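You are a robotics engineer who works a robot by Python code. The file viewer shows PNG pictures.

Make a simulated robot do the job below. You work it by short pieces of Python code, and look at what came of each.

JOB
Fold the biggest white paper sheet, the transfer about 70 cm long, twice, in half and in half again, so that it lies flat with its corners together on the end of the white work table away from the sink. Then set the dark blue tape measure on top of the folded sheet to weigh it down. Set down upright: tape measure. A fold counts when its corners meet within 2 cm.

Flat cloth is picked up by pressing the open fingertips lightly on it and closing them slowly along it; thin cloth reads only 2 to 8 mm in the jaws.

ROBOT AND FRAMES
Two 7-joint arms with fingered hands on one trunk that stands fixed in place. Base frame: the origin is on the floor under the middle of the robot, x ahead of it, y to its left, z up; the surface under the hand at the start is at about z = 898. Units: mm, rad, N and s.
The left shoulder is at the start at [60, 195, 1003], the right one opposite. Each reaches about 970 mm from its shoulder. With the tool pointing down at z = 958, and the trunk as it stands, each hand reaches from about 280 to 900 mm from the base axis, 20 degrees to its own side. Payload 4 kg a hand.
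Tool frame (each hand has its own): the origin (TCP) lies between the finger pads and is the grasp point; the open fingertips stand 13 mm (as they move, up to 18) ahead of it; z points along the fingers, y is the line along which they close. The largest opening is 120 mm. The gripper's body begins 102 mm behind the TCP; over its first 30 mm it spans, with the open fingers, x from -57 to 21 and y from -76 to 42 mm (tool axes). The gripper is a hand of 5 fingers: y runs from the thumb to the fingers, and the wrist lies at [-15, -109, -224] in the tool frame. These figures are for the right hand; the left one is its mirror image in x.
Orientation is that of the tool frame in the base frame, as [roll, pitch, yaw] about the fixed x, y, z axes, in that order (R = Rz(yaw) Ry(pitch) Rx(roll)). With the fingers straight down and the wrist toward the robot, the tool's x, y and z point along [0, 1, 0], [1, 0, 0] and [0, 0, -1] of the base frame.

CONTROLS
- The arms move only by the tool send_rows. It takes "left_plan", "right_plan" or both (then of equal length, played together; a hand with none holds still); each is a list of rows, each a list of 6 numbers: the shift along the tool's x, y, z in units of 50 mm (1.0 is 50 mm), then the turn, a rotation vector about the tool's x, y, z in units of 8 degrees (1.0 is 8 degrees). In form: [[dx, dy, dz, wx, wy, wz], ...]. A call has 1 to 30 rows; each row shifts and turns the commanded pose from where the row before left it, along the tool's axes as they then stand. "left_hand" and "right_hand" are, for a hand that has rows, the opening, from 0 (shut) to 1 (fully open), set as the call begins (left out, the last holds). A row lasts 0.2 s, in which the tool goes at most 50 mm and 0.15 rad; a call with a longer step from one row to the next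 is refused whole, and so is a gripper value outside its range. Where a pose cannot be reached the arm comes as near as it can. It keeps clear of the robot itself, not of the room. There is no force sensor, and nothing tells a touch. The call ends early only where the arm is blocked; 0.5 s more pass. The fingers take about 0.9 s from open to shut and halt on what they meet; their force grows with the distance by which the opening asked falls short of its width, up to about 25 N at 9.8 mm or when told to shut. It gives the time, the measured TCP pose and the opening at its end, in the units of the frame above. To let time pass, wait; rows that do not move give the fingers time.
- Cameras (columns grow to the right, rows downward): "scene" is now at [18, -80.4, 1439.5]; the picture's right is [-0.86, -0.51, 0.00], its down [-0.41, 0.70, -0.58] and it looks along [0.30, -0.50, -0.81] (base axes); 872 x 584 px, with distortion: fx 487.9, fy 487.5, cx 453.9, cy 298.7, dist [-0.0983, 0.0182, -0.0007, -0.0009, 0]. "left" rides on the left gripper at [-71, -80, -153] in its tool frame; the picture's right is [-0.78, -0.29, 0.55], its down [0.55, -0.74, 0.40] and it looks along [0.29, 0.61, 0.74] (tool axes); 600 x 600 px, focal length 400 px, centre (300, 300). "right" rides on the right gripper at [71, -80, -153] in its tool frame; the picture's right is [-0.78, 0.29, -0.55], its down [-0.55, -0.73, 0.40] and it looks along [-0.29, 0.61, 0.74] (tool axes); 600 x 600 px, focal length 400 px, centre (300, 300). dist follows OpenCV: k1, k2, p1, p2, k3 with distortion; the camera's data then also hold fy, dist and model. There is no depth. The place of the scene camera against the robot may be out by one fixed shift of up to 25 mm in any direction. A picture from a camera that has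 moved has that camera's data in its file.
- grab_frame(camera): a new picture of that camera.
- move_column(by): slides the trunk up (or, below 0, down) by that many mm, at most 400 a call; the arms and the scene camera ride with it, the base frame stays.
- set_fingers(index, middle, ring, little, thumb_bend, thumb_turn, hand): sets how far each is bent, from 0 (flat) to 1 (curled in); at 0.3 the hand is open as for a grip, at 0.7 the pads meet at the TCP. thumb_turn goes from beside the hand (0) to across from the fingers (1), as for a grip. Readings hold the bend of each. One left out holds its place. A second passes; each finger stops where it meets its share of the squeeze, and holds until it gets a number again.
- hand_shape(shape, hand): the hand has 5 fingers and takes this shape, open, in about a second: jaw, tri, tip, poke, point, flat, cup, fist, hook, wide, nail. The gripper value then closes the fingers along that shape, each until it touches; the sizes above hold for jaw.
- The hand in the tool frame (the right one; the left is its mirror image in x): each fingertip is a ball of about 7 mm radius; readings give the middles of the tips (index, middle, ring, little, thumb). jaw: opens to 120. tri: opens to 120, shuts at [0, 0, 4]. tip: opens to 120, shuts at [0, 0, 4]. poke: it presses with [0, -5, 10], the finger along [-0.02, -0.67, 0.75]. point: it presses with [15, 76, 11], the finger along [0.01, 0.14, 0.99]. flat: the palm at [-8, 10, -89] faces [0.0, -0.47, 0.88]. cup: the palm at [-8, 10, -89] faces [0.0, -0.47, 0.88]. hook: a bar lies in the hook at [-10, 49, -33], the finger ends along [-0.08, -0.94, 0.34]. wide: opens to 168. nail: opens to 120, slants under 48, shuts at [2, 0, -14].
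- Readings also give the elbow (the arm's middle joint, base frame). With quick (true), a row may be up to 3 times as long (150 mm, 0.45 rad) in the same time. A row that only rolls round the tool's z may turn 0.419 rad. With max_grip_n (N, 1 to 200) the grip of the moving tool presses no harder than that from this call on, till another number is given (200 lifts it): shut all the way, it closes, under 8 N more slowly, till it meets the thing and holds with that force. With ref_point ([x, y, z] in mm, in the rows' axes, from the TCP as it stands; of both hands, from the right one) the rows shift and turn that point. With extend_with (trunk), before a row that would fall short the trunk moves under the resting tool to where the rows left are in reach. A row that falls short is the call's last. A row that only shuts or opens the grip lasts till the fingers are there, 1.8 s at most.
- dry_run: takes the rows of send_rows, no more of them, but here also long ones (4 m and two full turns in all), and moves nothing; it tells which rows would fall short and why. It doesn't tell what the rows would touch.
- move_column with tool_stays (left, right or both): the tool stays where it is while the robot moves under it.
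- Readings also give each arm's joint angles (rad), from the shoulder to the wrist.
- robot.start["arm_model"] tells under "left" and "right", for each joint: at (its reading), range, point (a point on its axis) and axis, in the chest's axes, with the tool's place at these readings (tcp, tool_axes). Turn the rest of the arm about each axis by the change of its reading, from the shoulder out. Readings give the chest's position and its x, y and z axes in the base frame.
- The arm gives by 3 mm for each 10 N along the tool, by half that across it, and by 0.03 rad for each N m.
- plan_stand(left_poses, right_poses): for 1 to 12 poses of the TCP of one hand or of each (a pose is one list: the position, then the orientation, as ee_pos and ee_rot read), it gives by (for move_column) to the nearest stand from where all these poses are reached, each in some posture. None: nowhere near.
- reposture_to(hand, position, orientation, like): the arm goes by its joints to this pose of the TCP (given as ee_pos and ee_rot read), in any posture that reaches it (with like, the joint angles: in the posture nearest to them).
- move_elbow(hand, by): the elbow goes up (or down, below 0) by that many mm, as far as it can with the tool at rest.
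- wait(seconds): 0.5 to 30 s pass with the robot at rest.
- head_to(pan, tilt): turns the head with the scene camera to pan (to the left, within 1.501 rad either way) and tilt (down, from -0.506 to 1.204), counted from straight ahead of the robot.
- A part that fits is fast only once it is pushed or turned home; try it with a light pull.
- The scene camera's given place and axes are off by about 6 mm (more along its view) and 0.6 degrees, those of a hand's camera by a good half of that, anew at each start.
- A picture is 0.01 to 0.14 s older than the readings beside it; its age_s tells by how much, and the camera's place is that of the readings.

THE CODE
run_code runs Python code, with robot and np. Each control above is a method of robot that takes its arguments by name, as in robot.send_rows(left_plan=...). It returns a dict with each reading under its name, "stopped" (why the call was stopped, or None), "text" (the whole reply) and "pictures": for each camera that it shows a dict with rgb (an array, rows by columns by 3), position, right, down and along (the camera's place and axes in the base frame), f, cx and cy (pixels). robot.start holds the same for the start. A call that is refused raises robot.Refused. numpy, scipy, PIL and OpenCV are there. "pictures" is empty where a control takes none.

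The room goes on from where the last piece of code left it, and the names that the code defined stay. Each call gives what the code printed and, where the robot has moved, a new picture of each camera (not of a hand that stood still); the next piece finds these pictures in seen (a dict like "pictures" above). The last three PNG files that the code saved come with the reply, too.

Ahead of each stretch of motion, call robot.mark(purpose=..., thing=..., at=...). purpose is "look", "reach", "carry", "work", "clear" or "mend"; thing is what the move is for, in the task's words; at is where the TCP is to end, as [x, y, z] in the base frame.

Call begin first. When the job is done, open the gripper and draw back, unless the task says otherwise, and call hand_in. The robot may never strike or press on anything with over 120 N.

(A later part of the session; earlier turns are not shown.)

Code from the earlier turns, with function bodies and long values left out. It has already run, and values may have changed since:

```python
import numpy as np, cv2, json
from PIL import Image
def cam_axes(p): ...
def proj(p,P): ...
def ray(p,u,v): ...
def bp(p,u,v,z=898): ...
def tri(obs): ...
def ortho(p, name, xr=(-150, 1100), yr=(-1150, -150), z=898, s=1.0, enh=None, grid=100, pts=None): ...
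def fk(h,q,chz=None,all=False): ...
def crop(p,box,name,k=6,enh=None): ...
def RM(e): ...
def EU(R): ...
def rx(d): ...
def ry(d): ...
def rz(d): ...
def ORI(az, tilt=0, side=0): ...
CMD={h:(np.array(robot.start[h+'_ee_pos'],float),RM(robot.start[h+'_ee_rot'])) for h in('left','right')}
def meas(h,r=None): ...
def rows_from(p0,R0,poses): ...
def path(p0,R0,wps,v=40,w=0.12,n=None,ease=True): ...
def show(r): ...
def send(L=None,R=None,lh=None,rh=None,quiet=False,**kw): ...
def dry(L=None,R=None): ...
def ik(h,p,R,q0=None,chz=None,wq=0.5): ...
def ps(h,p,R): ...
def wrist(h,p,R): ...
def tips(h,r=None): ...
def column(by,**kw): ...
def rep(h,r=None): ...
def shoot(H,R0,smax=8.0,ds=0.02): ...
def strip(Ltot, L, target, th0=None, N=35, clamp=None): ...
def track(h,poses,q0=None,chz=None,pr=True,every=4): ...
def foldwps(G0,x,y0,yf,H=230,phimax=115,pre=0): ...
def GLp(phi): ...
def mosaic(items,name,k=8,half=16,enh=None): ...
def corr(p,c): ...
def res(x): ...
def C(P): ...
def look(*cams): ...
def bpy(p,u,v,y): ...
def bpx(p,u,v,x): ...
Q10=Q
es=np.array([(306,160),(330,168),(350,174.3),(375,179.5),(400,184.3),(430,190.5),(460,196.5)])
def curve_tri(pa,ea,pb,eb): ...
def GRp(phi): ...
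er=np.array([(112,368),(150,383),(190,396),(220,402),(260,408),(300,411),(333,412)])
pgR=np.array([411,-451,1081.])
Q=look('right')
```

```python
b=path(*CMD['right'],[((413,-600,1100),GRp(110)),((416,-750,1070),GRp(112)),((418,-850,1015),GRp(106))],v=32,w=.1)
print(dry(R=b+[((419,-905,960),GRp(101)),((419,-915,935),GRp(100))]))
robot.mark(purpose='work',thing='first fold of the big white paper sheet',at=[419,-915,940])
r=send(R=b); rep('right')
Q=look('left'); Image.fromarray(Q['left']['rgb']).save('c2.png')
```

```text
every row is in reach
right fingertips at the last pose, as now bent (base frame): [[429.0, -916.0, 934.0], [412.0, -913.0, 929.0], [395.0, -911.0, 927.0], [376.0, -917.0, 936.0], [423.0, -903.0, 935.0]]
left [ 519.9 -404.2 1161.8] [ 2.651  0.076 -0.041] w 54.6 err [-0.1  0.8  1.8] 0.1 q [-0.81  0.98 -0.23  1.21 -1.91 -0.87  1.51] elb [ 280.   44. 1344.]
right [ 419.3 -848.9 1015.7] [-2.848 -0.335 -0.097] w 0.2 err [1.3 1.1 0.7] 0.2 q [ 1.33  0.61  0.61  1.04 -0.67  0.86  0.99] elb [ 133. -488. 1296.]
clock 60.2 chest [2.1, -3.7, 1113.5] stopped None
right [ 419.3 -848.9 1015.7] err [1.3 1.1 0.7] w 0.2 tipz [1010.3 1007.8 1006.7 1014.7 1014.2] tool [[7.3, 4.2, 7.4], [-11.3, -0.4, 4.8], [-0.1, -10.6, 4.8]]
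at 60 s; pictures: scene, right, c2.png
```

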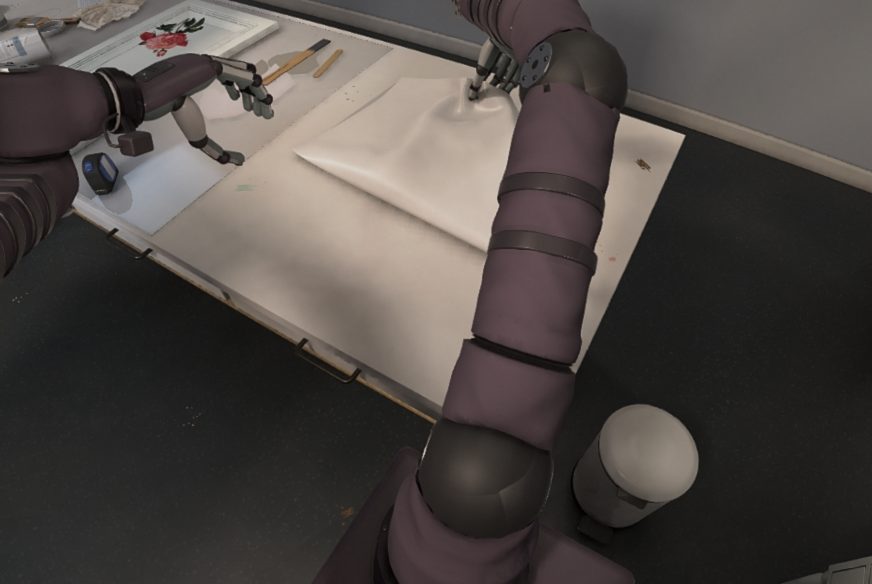

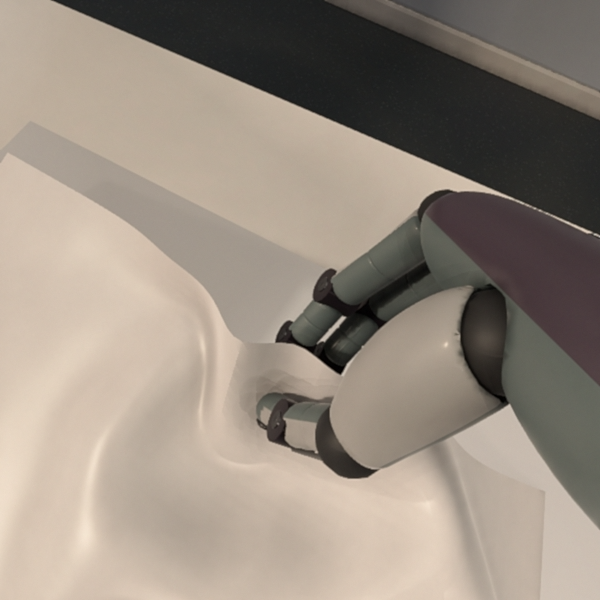

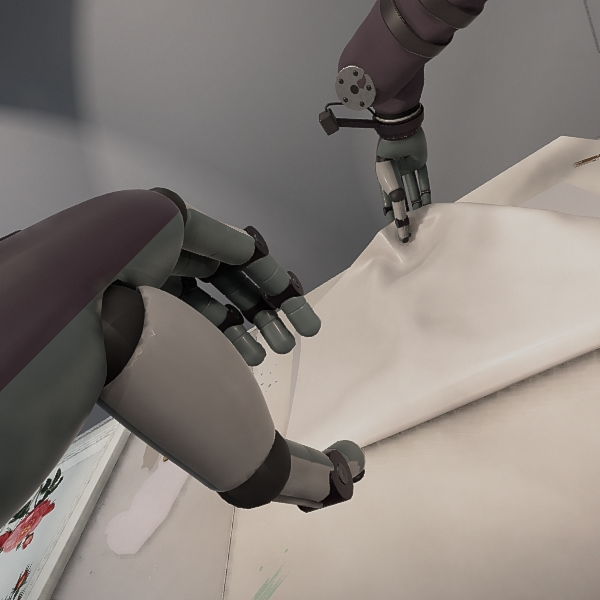

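```python
Q=look(); Q12=Q
crop(Q['scene'],(270,30,650,280),'c1.png',3,enh=(100,220))
ortho(Q['right'],'o_r.png',xr=(100,800),yr=(-1100,-550),enh=(110,220),s=1.6)
ortho(Q['scene'],'o_s.png',xr=(0,850),yr=(-1150,-450),enh=(100,220),s=1.4)
```

```text
at 60 s; pictures: c1.png, o_r.png, o_s.png
```

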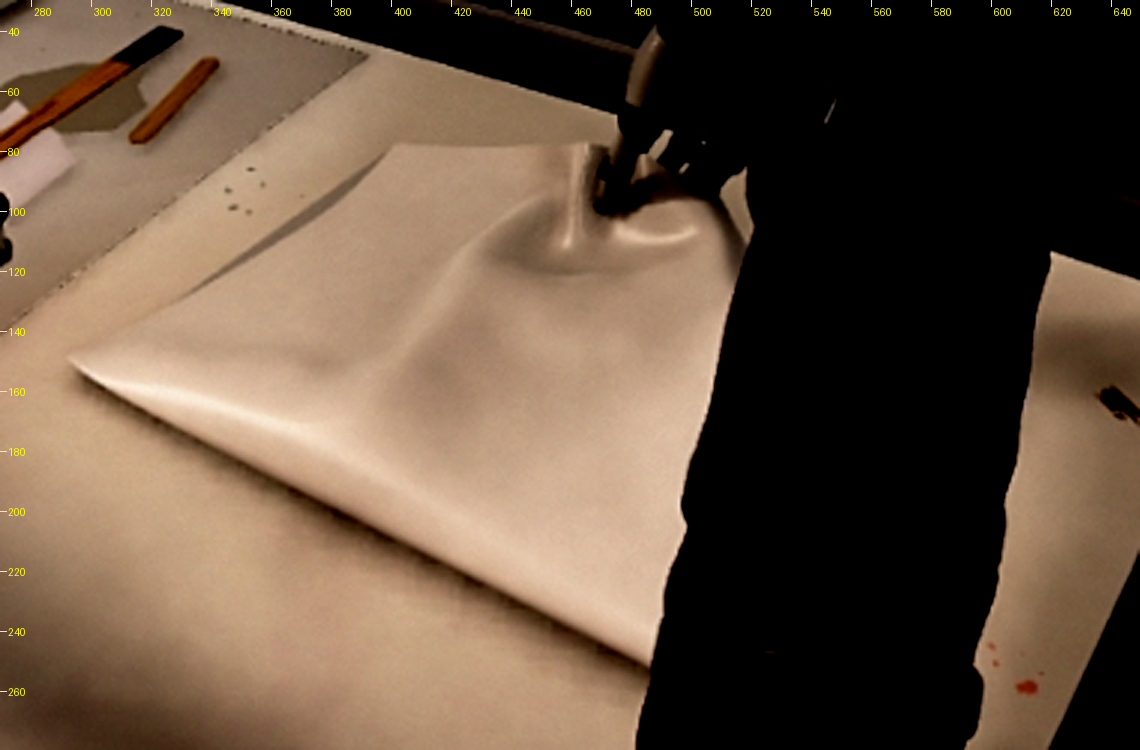

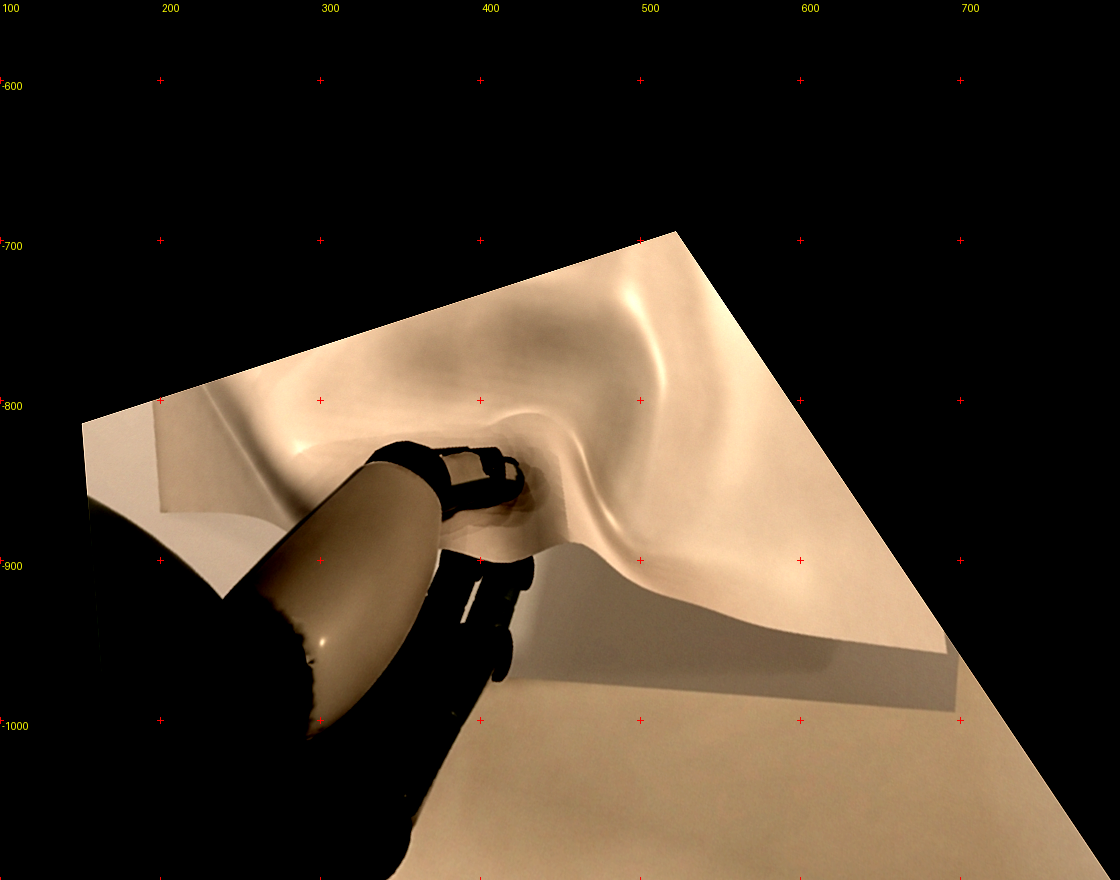

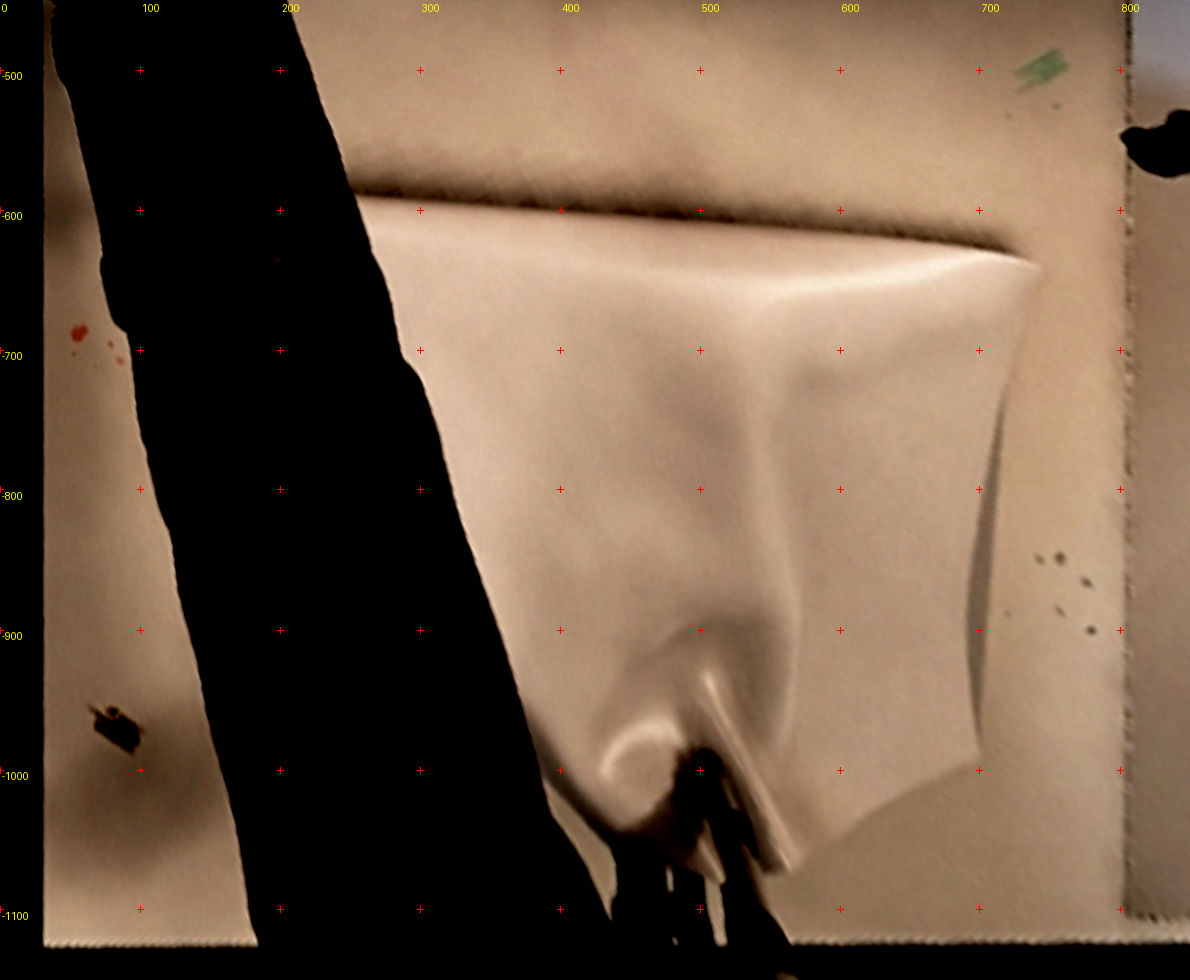

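```python
crop(Q['left'],(200,120,600,520),'c1.png',3,enh=(110,220))
print('A top',tri([(Q['scene'],401,77.5),(Q['right'],8,153)]))
print('D',bp(Q['right'],31,122).round(),'edge',bp(Q['right'],200,211).round(),bp(Q['right'],305,266).round(),'Btop',bp(Q['right'],545,490).round(),bp(Q['right'],545,490,915).round())
for u,v in[(292,149),(305,144),(320,136),(332,128)]: print('side',bpx(Q['scene'],u,v,720).round(),bp(Q['scene'],u,v).round())
print([bp(Q['scene'],u,v).round() for u,v in[(332,128),(360,107),(392,84.5)]])
print('sil scene',[bp(Q['scene'],u,v).round() for u,v in[(310,162),(380,197),(485,251)]])
print('sil left',[bp(Q['left'],u,v).round() for u,v in[(366,446),(480,398),(599,347)]],Q['left']['position'])
```

```text
A top (array([ 665.43990157, -943.57887669,  930.04117266]), [array([0.2, 0.2]), array([-0.9, -0.5])])
D [ 695. -994.  898.] edge [ 533. -977.  898.] [ 433. -968.  898.] Btop [ 200. -871.  898.] [ 213. -868.  915.]
side [ 720. -621.  918.] [ 742. -639.  898.]
side [ 720. -658.  906.] [ 729. -666.  898.]
side [ 720. -704.  897.] [ 719. -703.  898.]
side [ 720. -744.  893.] [ 715. -739.  898.]
[array([ 715., -739.,  898.]), array([ 710., -835.,  898.]), array([ 701., -952.,  898.])]
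sil scene [array([ 680., -624.,  898.]), array([ 493., -610.,  898.]), array([ 256., -590.,  898.])]
sil left [array([ 599., -615.,  898.]), array([ 454., -603.,  898.]), array([ 326., -594.,  898.])] [ 464.05905088 -255.51463661 1263.4975585 ]
at 60 s; pictures: c1.png
```

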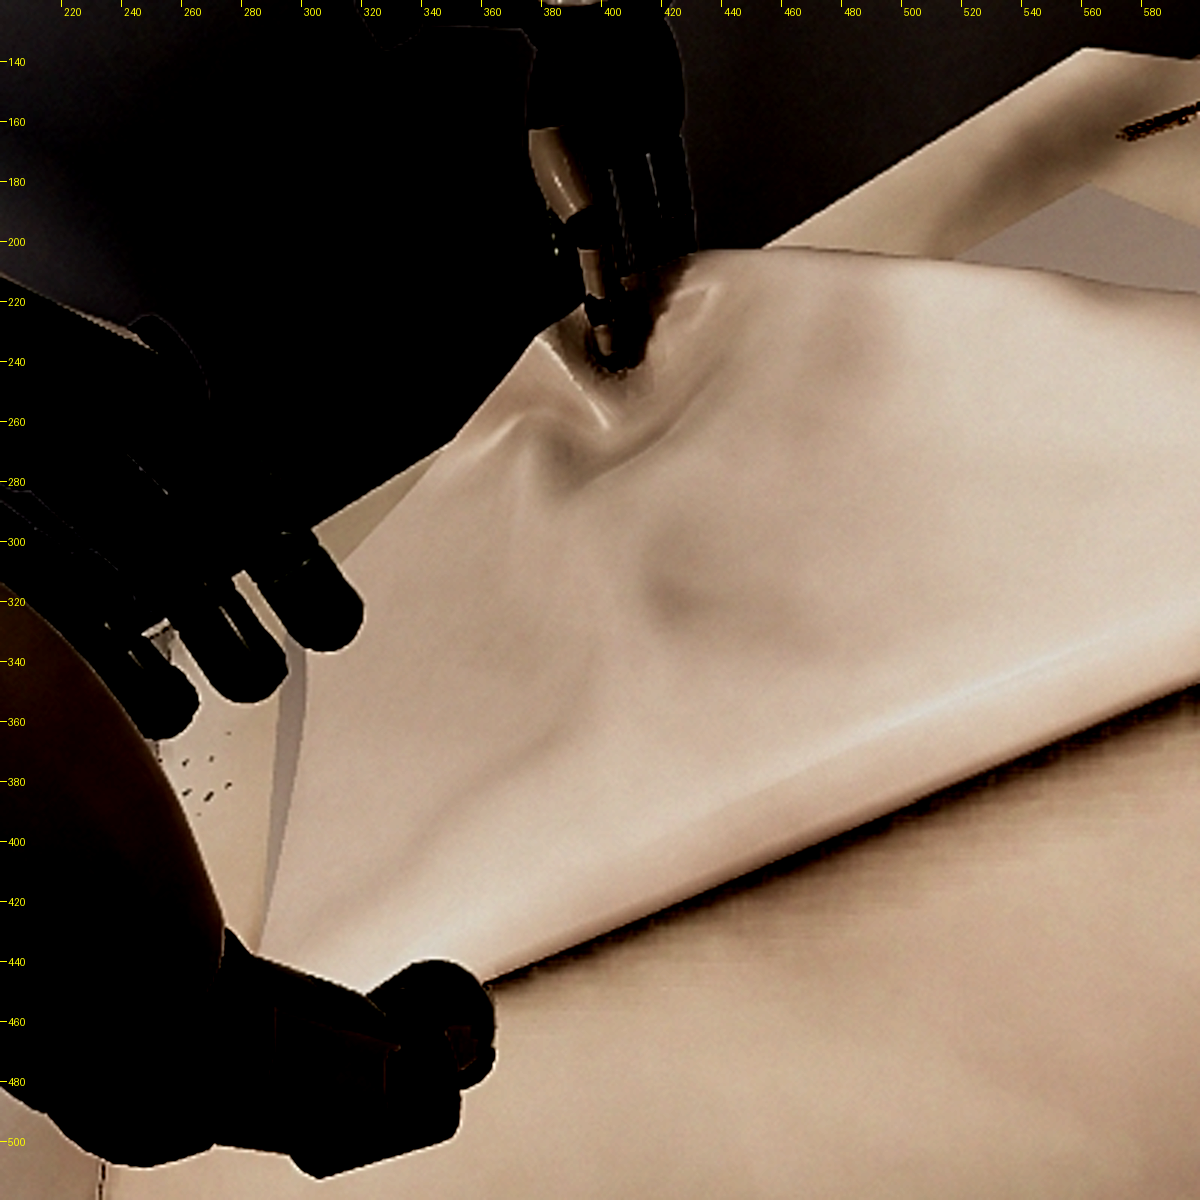

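```python
print('C before',bp(Q12['left'],562,181).round())
r=send(R=path(*CMD['right'],[((413,-893,990),GRp(102))],v=12),quiet=True); rep('right')
Q=look(); Q13=Q
ortho(Q['right'],'o_r.png',xr=(100,800),yr=(-1100,-550),enh=(110,220),s=1.6)
ortho(Q['scene'],'o_s.png',xr=(0,850),yr=(-1150,-450),enh=(100,220),s=1.4)
crop(Q['left'],(200,120,600,520),'c1.png',3,enh=(110,220))
```

```text
C before [ 139. -950.  898.]
right [ 413.5 -892.8  991.8] err [0.5 0.2 1.8] w 0.2 tipz [986.8 984.  982.5 990.8 990.1] tool [[6.9, 5.7, 6.7], [-10.8, -0.1, 4.6], [0.1, -10.9, 4.4]]
at 62 s; pictures: scene, right, o_r.png, o_s.png, c1.png
```

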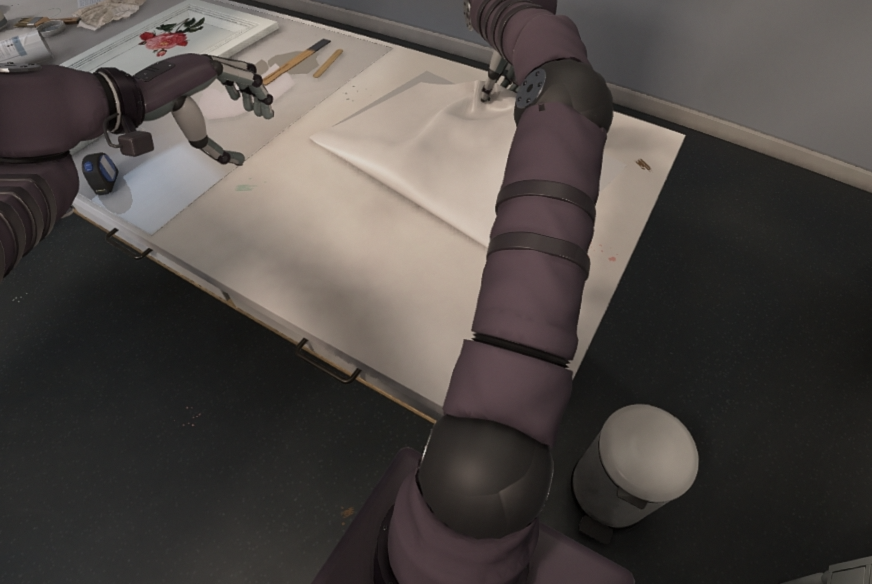

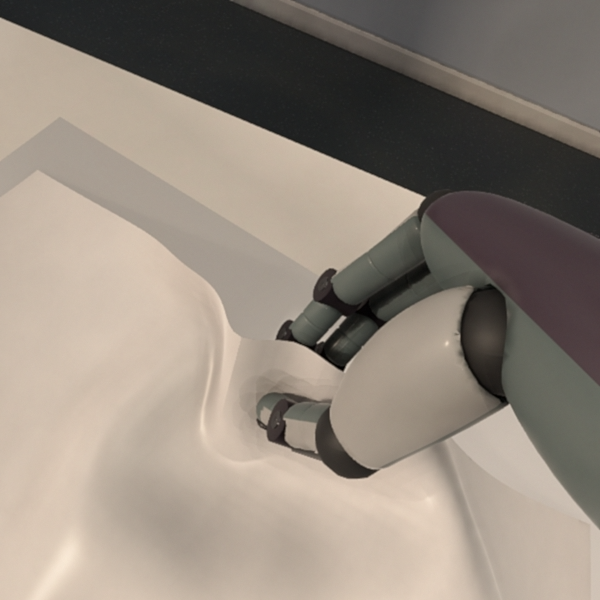

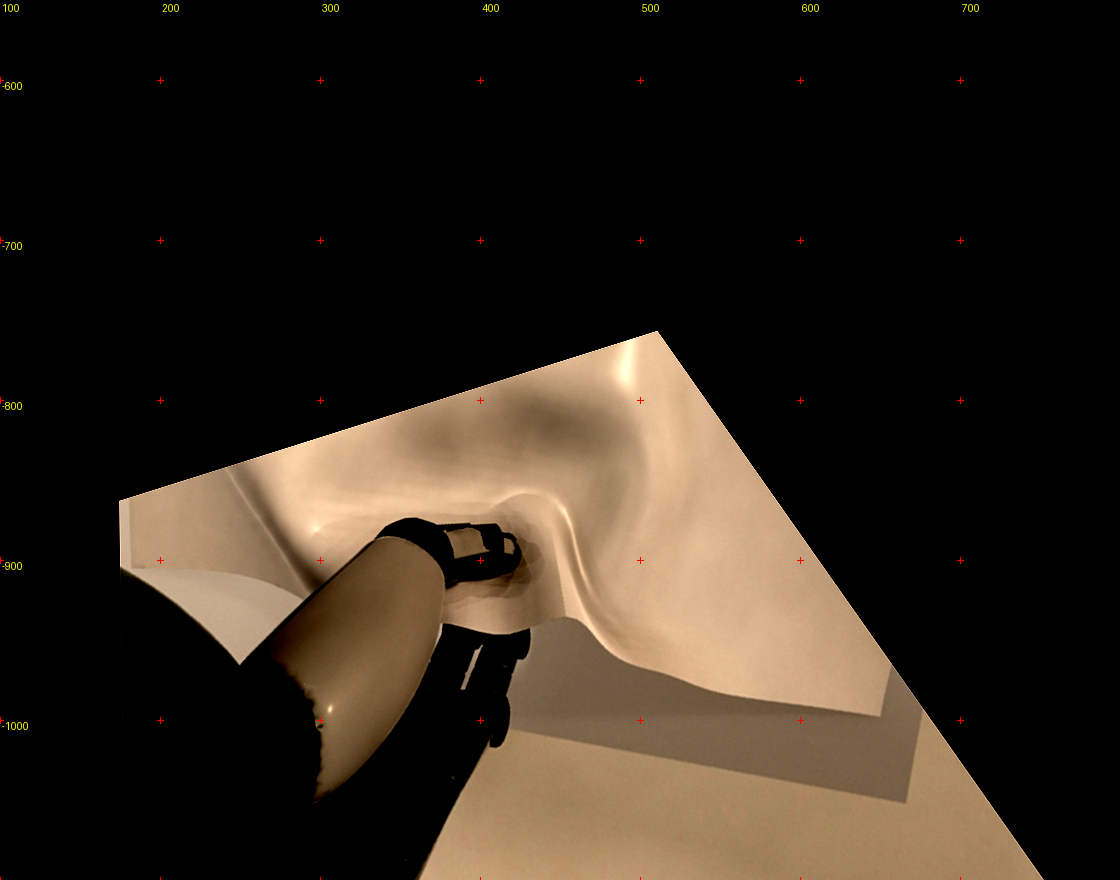

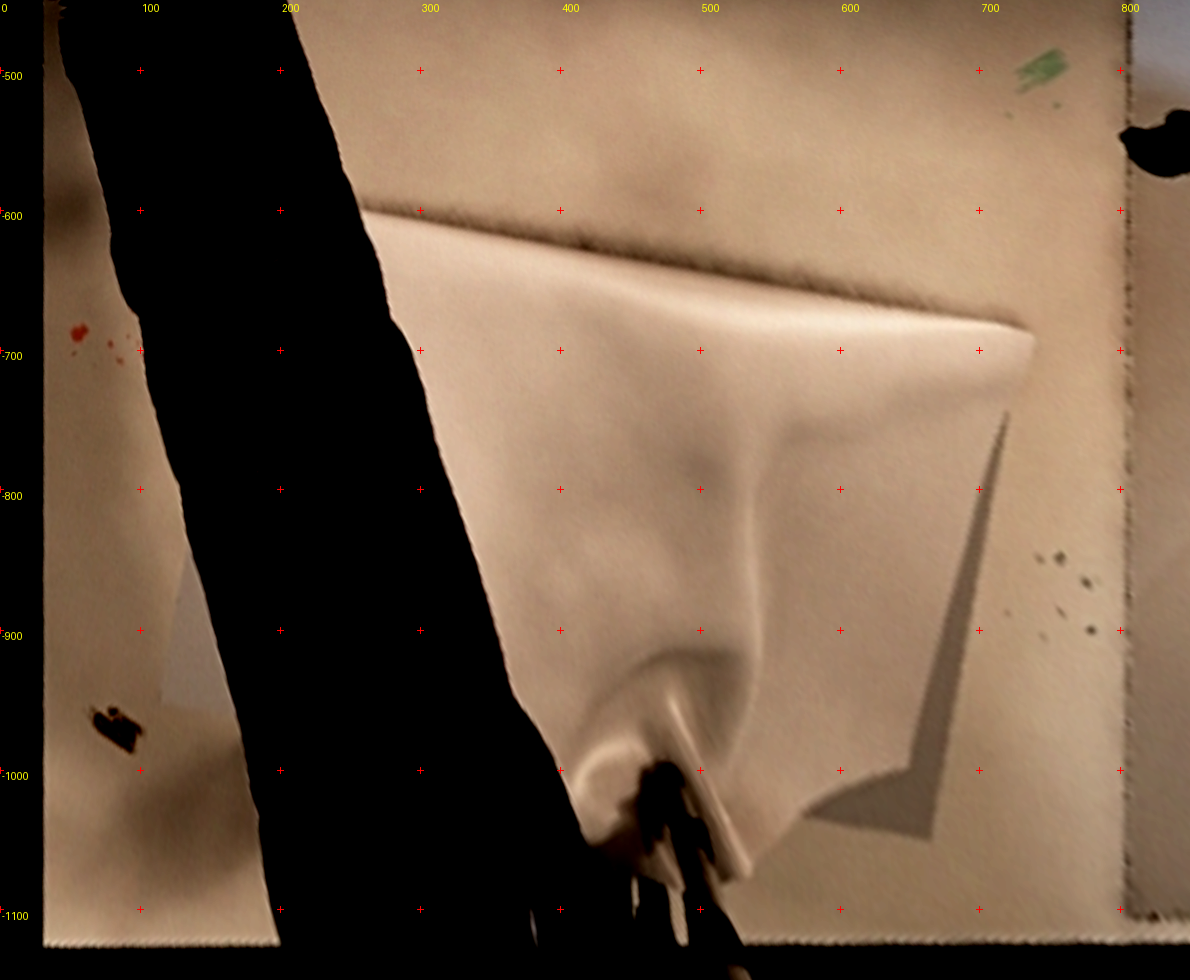

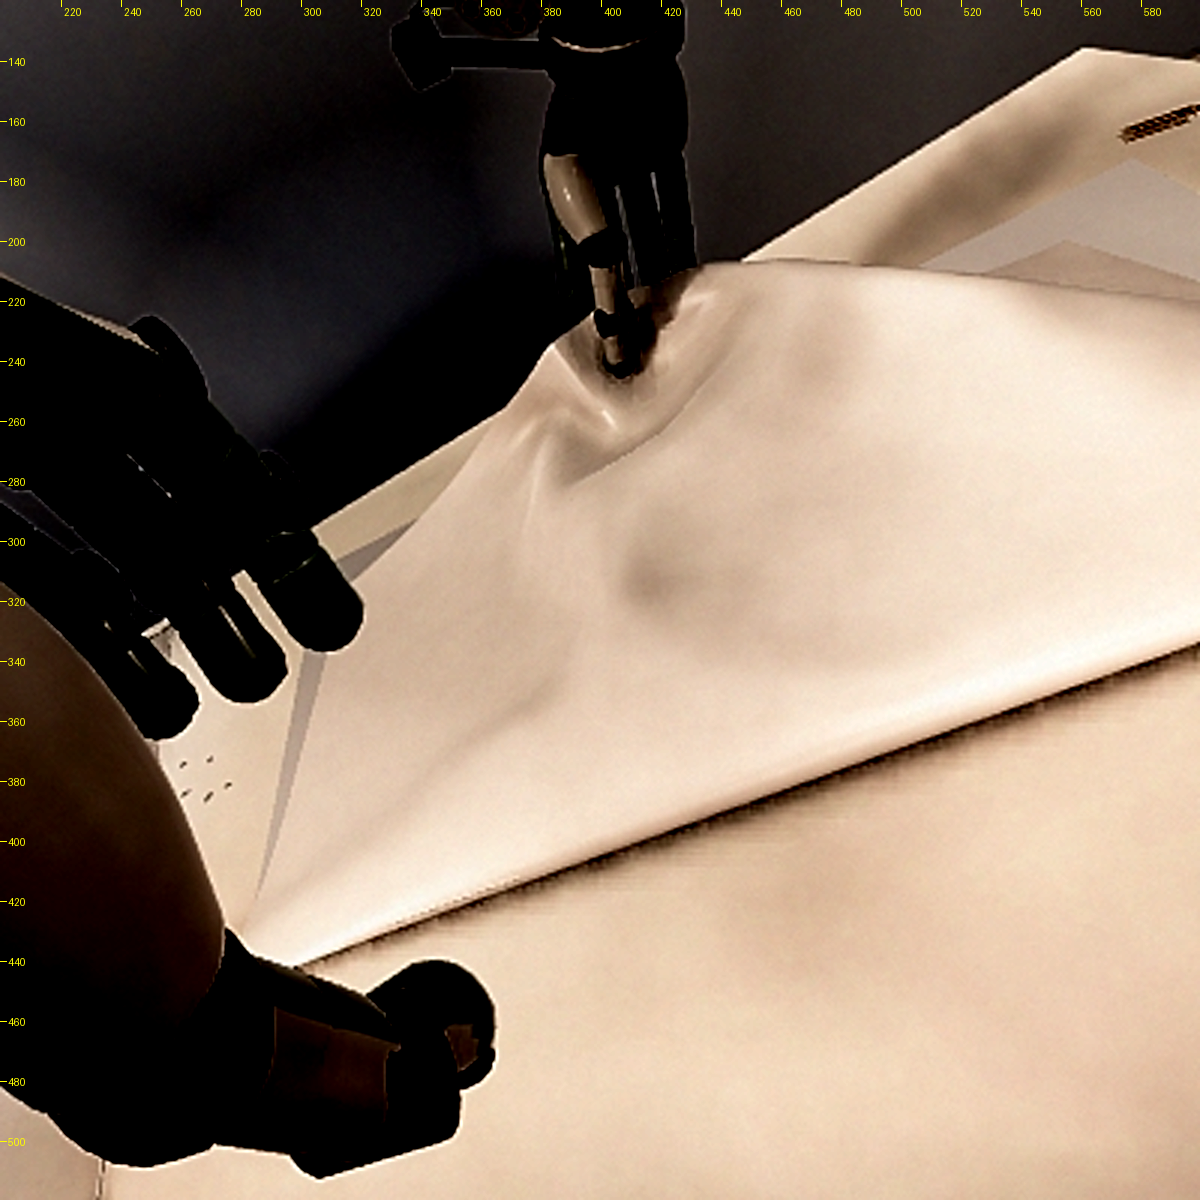

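```python
b=path(*CMD['right'],[((422,-830,1110),GRp(102)),((434,-730,1190),GRp(96)),((438,-630,1235),GRp(88))],v=35)
l=path(*CMD['left'],[((560,-250,1130),GLp(62))],n=len(b))
print(dry(R=b,L=l))
robot.mark(purpose='mend',thing='first fold of the big white paper sheet',at=[438,-630,1235])
r=send(R=b,L=l); rep('right')
```

```text
every row is in reach
left fingertips at the last pose, as now bent (base frame): [[553.0, -281.0, 1145.0], [570.0, -282.0, 1144.0], [587.0, -280.0, 1147.0], [604.0, -276.0, 1160.0], [559.0, -220.0, 1113.0]]
right fingertips at the last pose, as now bent (base frame): [[448.0, -634.0, 1234.0], [430.0, -629.0, 1229.0], [413.0, -629.0, 1228.0], [393.0, -632.0, 1237.0], [442.0, -618.0, 1233.0]]
left [ 560.5 -248.  1132.7] [ 2.651  0.076 -0.041] w 54.6 err [0.5 2.  2.7] 0.1 q [-0.62  0.77 -0.26  1.52 -1.92 -0.99  1.25] elb [ 286.  132. 1380.]
right [ 438.4 -629.7 1236.6] [ 3.1   -0.35   0.018] w 0.2 err [0.4 0.3 1.6] 0.3 q [ 1.28 -0.21  0.69  1.8  -0.78  0.74  1.46] elb [  69. -270. 1459.]
clock 65.5 chest [1.3, -0.1, 1111.7] stopped None
right [ 438.4 -629.7 1236.6] err [0.4 0.3 1.6] w 0.2 tipz [1232.9 1227.5 1227.  1236.3 1231.9] tool [[5.8, 2.5, 6.2], [-11.5, 0.6, 5.5], [-0.4, -9.6, 4.5]]
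at 66 s; pictures: scene, right, left
```

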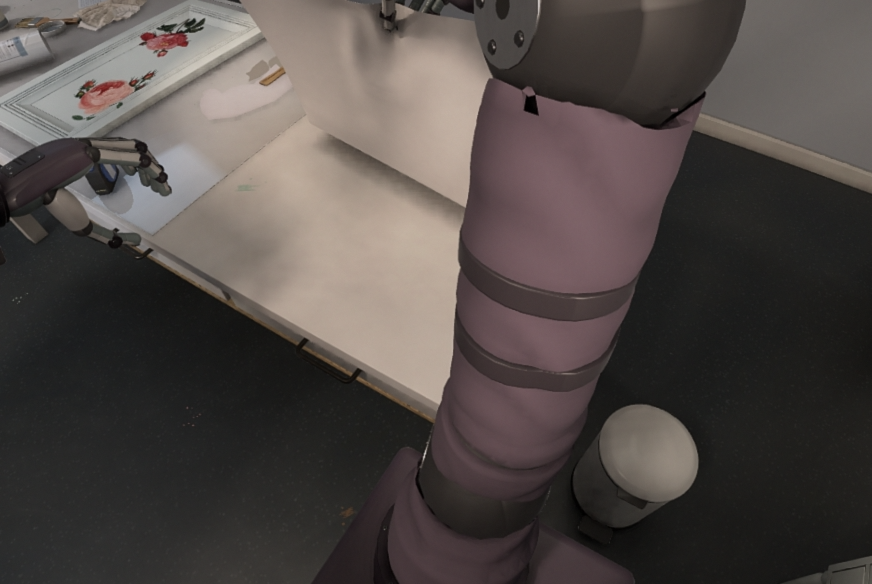

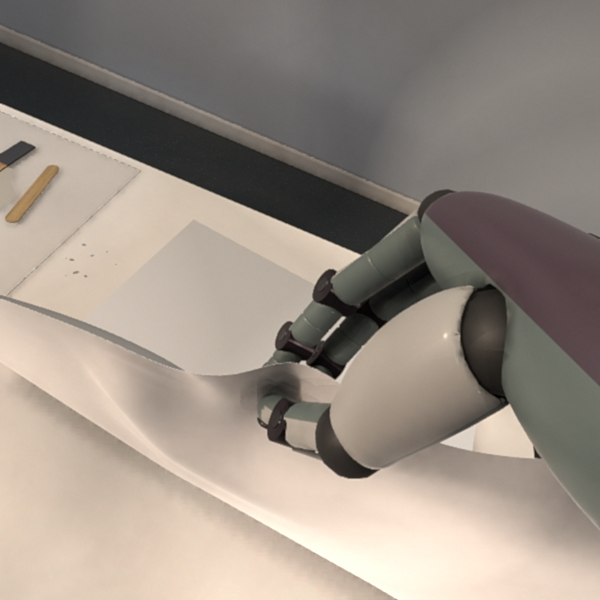

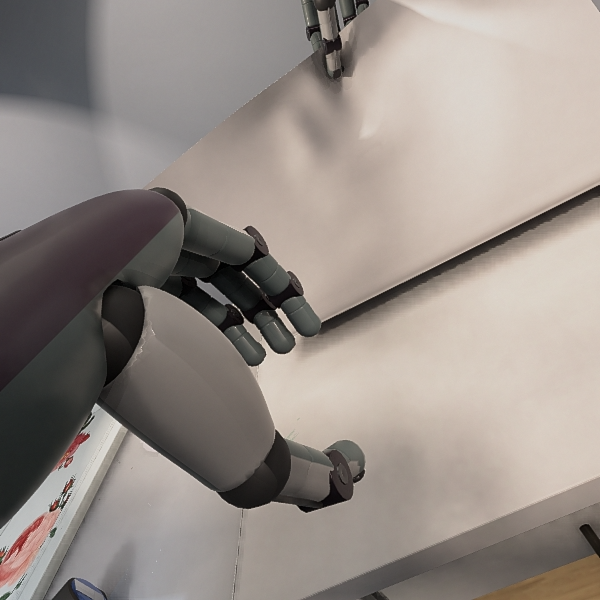

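```python
Q=C(dict(seen)); Q14=Q
crop(Q['scene'],(220,0,500,230),'c1.png',4,enh=(110,220))
crop(Q['left'],(280,0,600,360),'c2.png',3,enh=(110,220))
print('D',bp(Q['right'],194,220).round(),'far',bp(Q['right'],312,284).round(),'side',bp(Q['right'],100,307).round())
for z in(898,915,930):
    print(z,'scene',[bp(Q['scene'],u,v,z).round() for u,v in[(309,122),(380,160),(465,207)]],'left',[bp(Q['left'],u,v,z).round() for u,v in[(325,322),(450,261),(599,186)]])
```

```text
D [  667. -1040.   898.] far [  433. -1007.   898.] side [ 697. -814.  898.]
898 scene [array([ 777., -732.,  898.]), array([ 559., -701.,  898.]), array([ 340., -668.,  898.])] left [array([ 651., -738.,  898.]), array([ 416., -698.,  898.]), array([ 197., -667.,  898.])]
915 scene [array([ 757., -715.,  915.]), array([ 545., -685.,  915.]), array([ 332., -653.,  915.])] left [array([ 643., -705.,  915.]), array([ 420., -668.,  915.]), array([ 213., -638.,  915.])]
930 scene [array([ 739., -700.,  930.]), array([ 532., -670.,  930.]), array([ 325., -639.,  930.])] left [array([ 637., -677.,  930.]), array([ 424., -641.,  930.]), array([ 226., -613.,  930.])]
at 66 s; pictures: c1.png, c2.png
```

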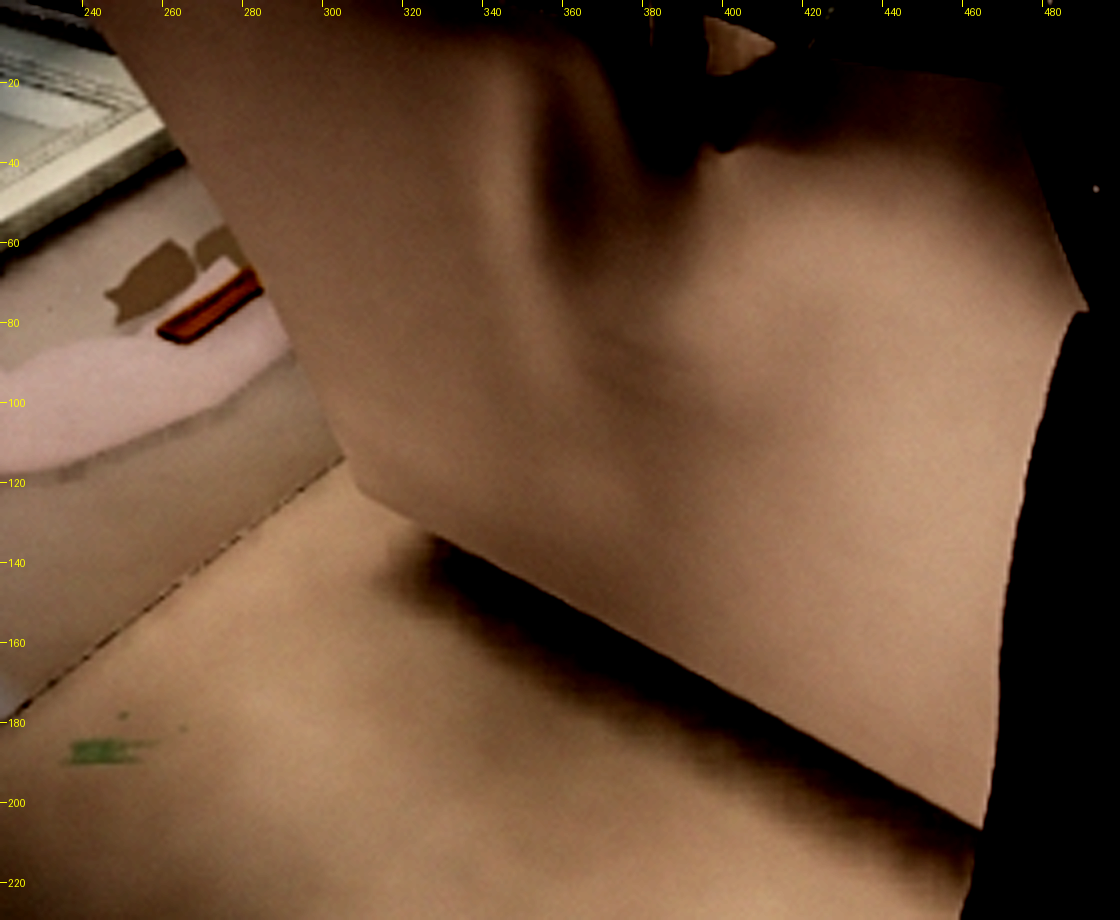

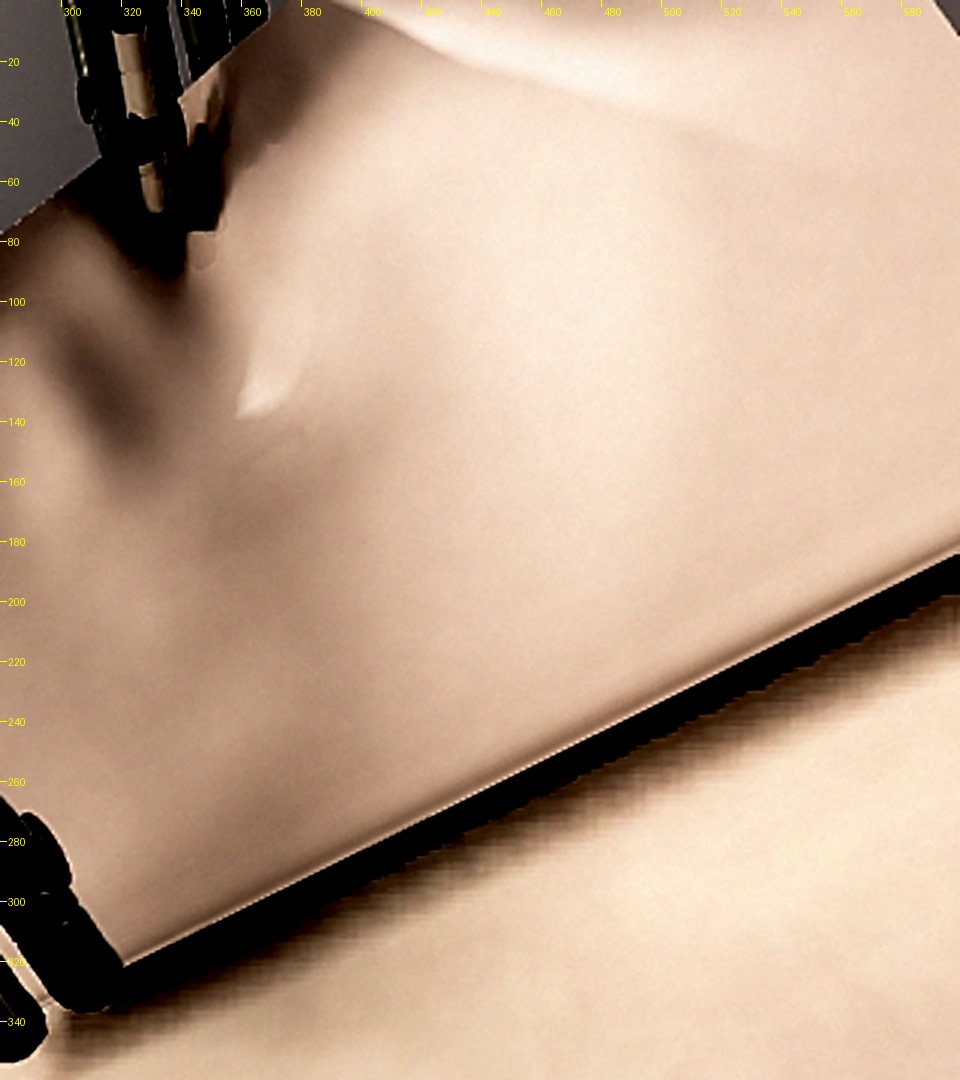

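```python
def hp(p,name,s1=1.5,s2=6,g=25,k=2,box=None):
    im=p['rgb'].astype(float).mean(2); d=cv2.GaussianBlur(im,(0,0),s1)-cv2.GaussianBlur(im,(0,0),s2)
    if box: d=d[box[1]:box[3],box[0]:box[2]]
    Image.fromarray(np.clip(128+g*cv2.resize(d,None,fx=k,fy=k,interpolation=cv2.INTER_CUBIC),0,255).astype(np.uint8)).save(name)
hp(Q13['right'],'c1.png',1.5,4,60)
hp(Q14['left'],'c2.png',1.5,4,60)
crop(Q12['right'],(0,100,400,500),'c3.png',3,enh=(120,220))
```

```text
at 66 s; pictures: c1.png, c2.png, c3.png
```

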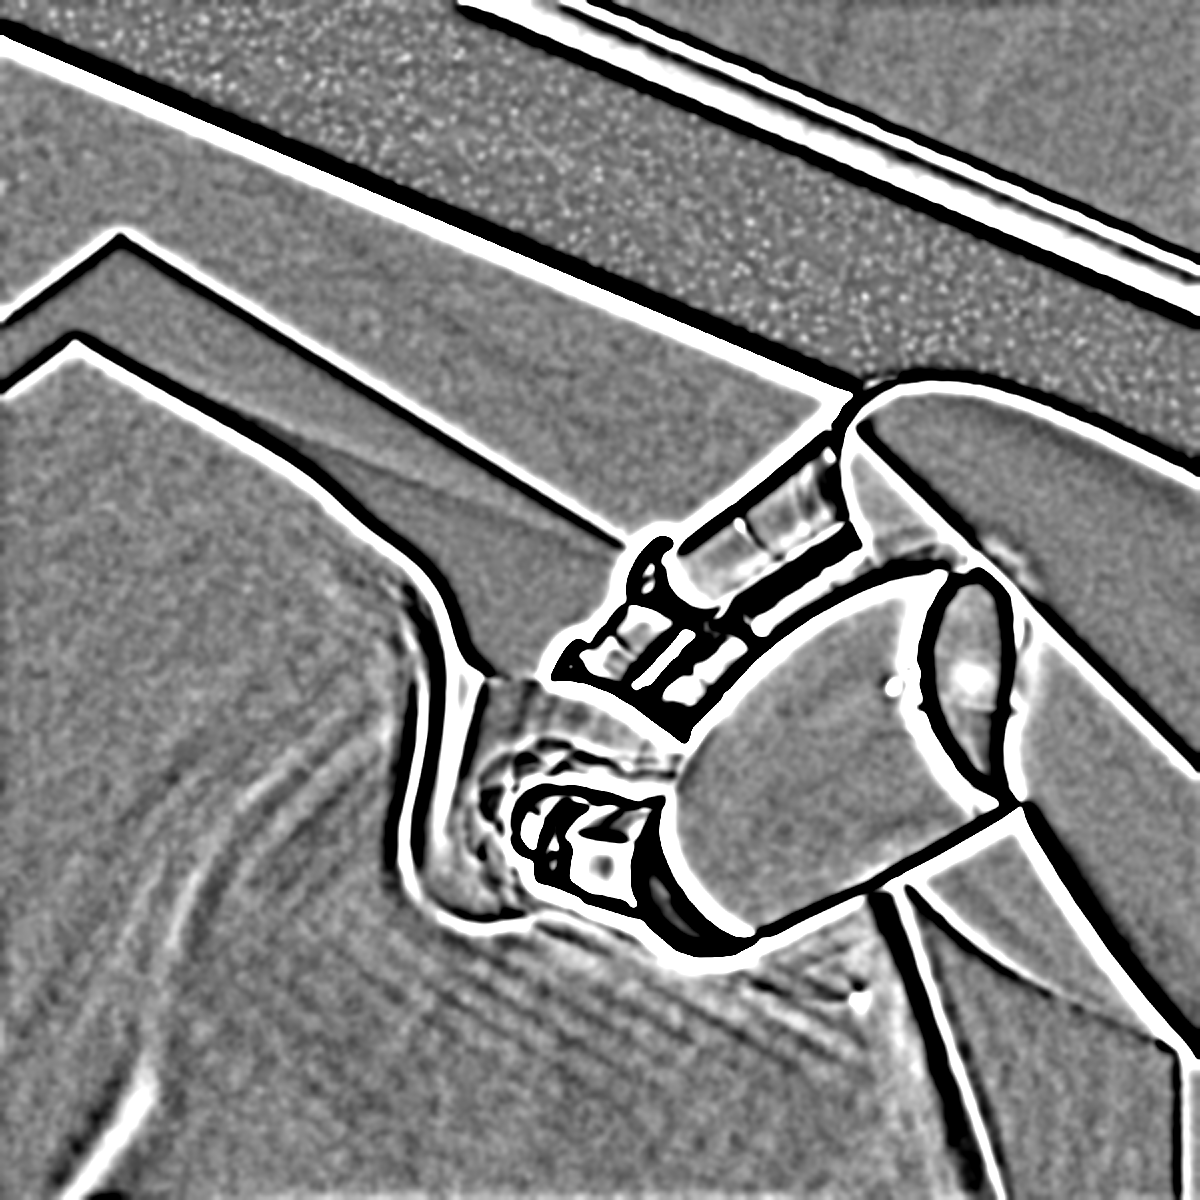

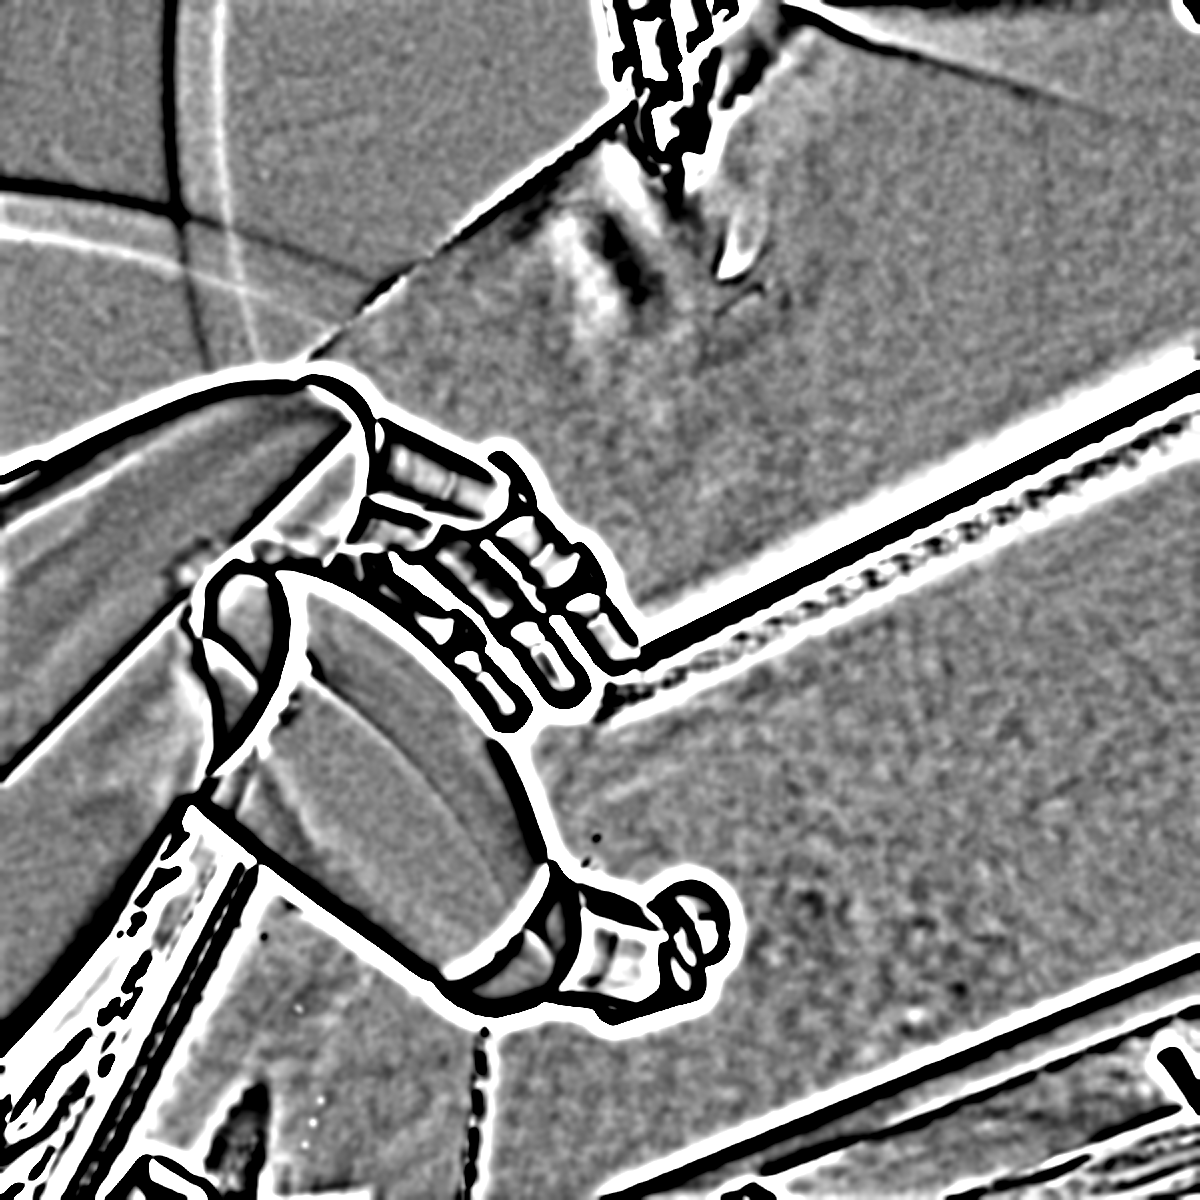

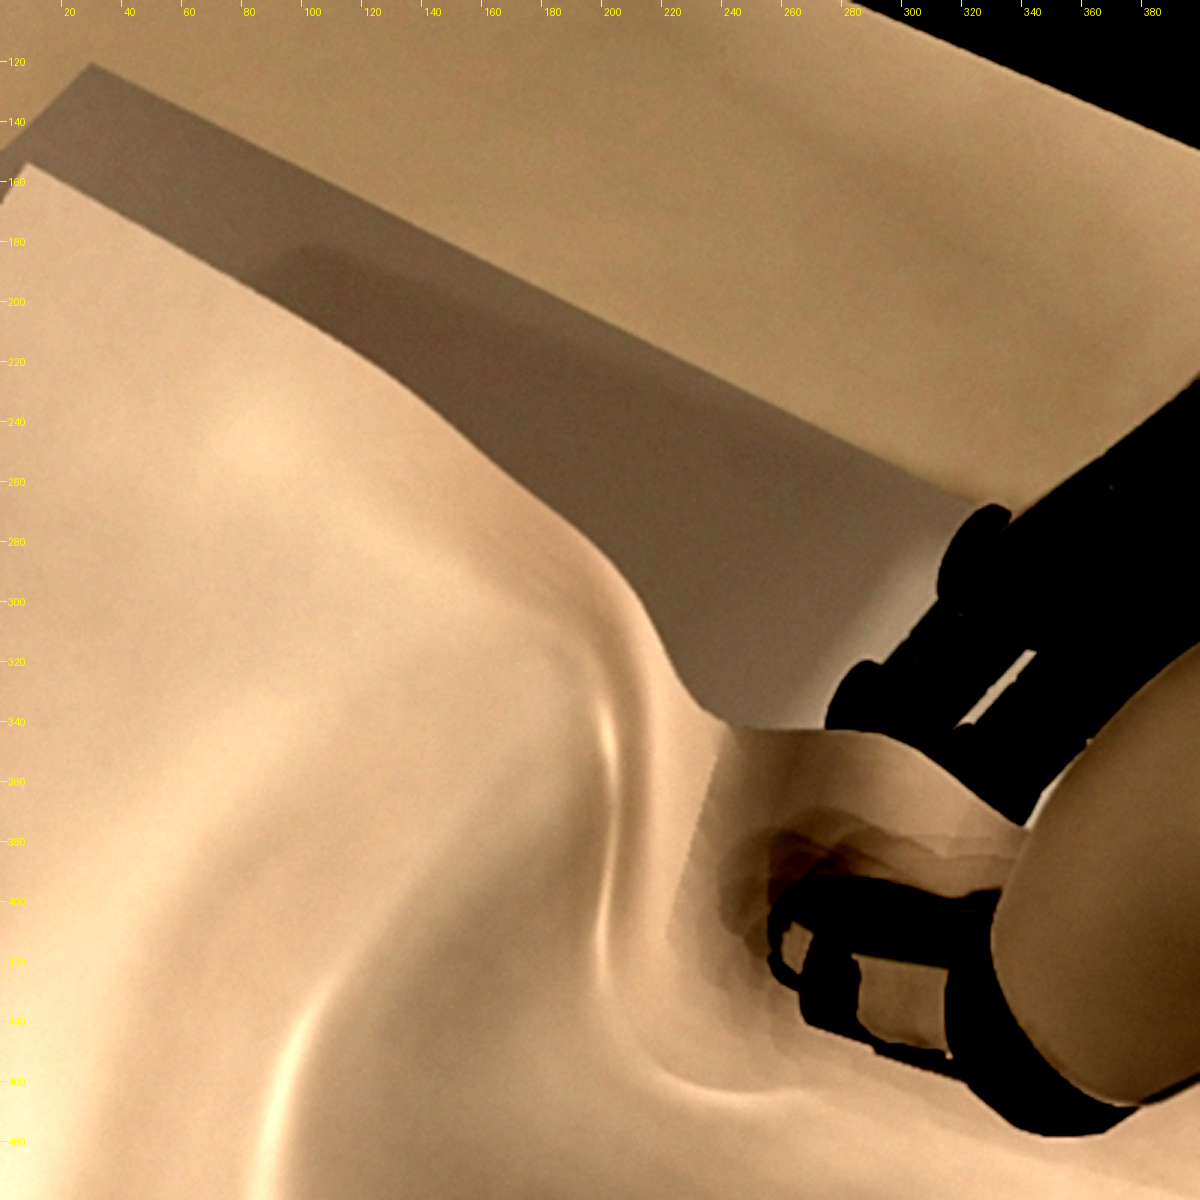

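```python
crop(Q12['scene'],(430,65,520,135),'c1.png',12,enh=(100,220))
crop(Q12['left'],(350,195,450,295),'c2.png',10,enh=(90,220))
print(tri([(Q12['scene'],465,77.5),(Q12['right'],238,341),(Q12['left'],378.5,231.5)]))
print(tri([(Q12['scene'],458.5,112),(Q12['right'],221,420),(Q12['left'],402,263)]))
crop(Q13['scene'],(295,60,445,170),'c3.png',8,enh=(100,220))
```

```text
(array([ 447.14981092, -854.56047052, 1036.58842513]), [array([0.1, 0.1]), array([-1.3, -0.3]), array([ 0.1, -0.2])])
(array([ 442.87495605, -825.48575218,  980.77920354]), [array([ 0.7, -1.3]), array([-1.1,  1.5]), array([0.6, 1.3])])
at 66 s; pictures: c1.png, c2.png, c3.png
```

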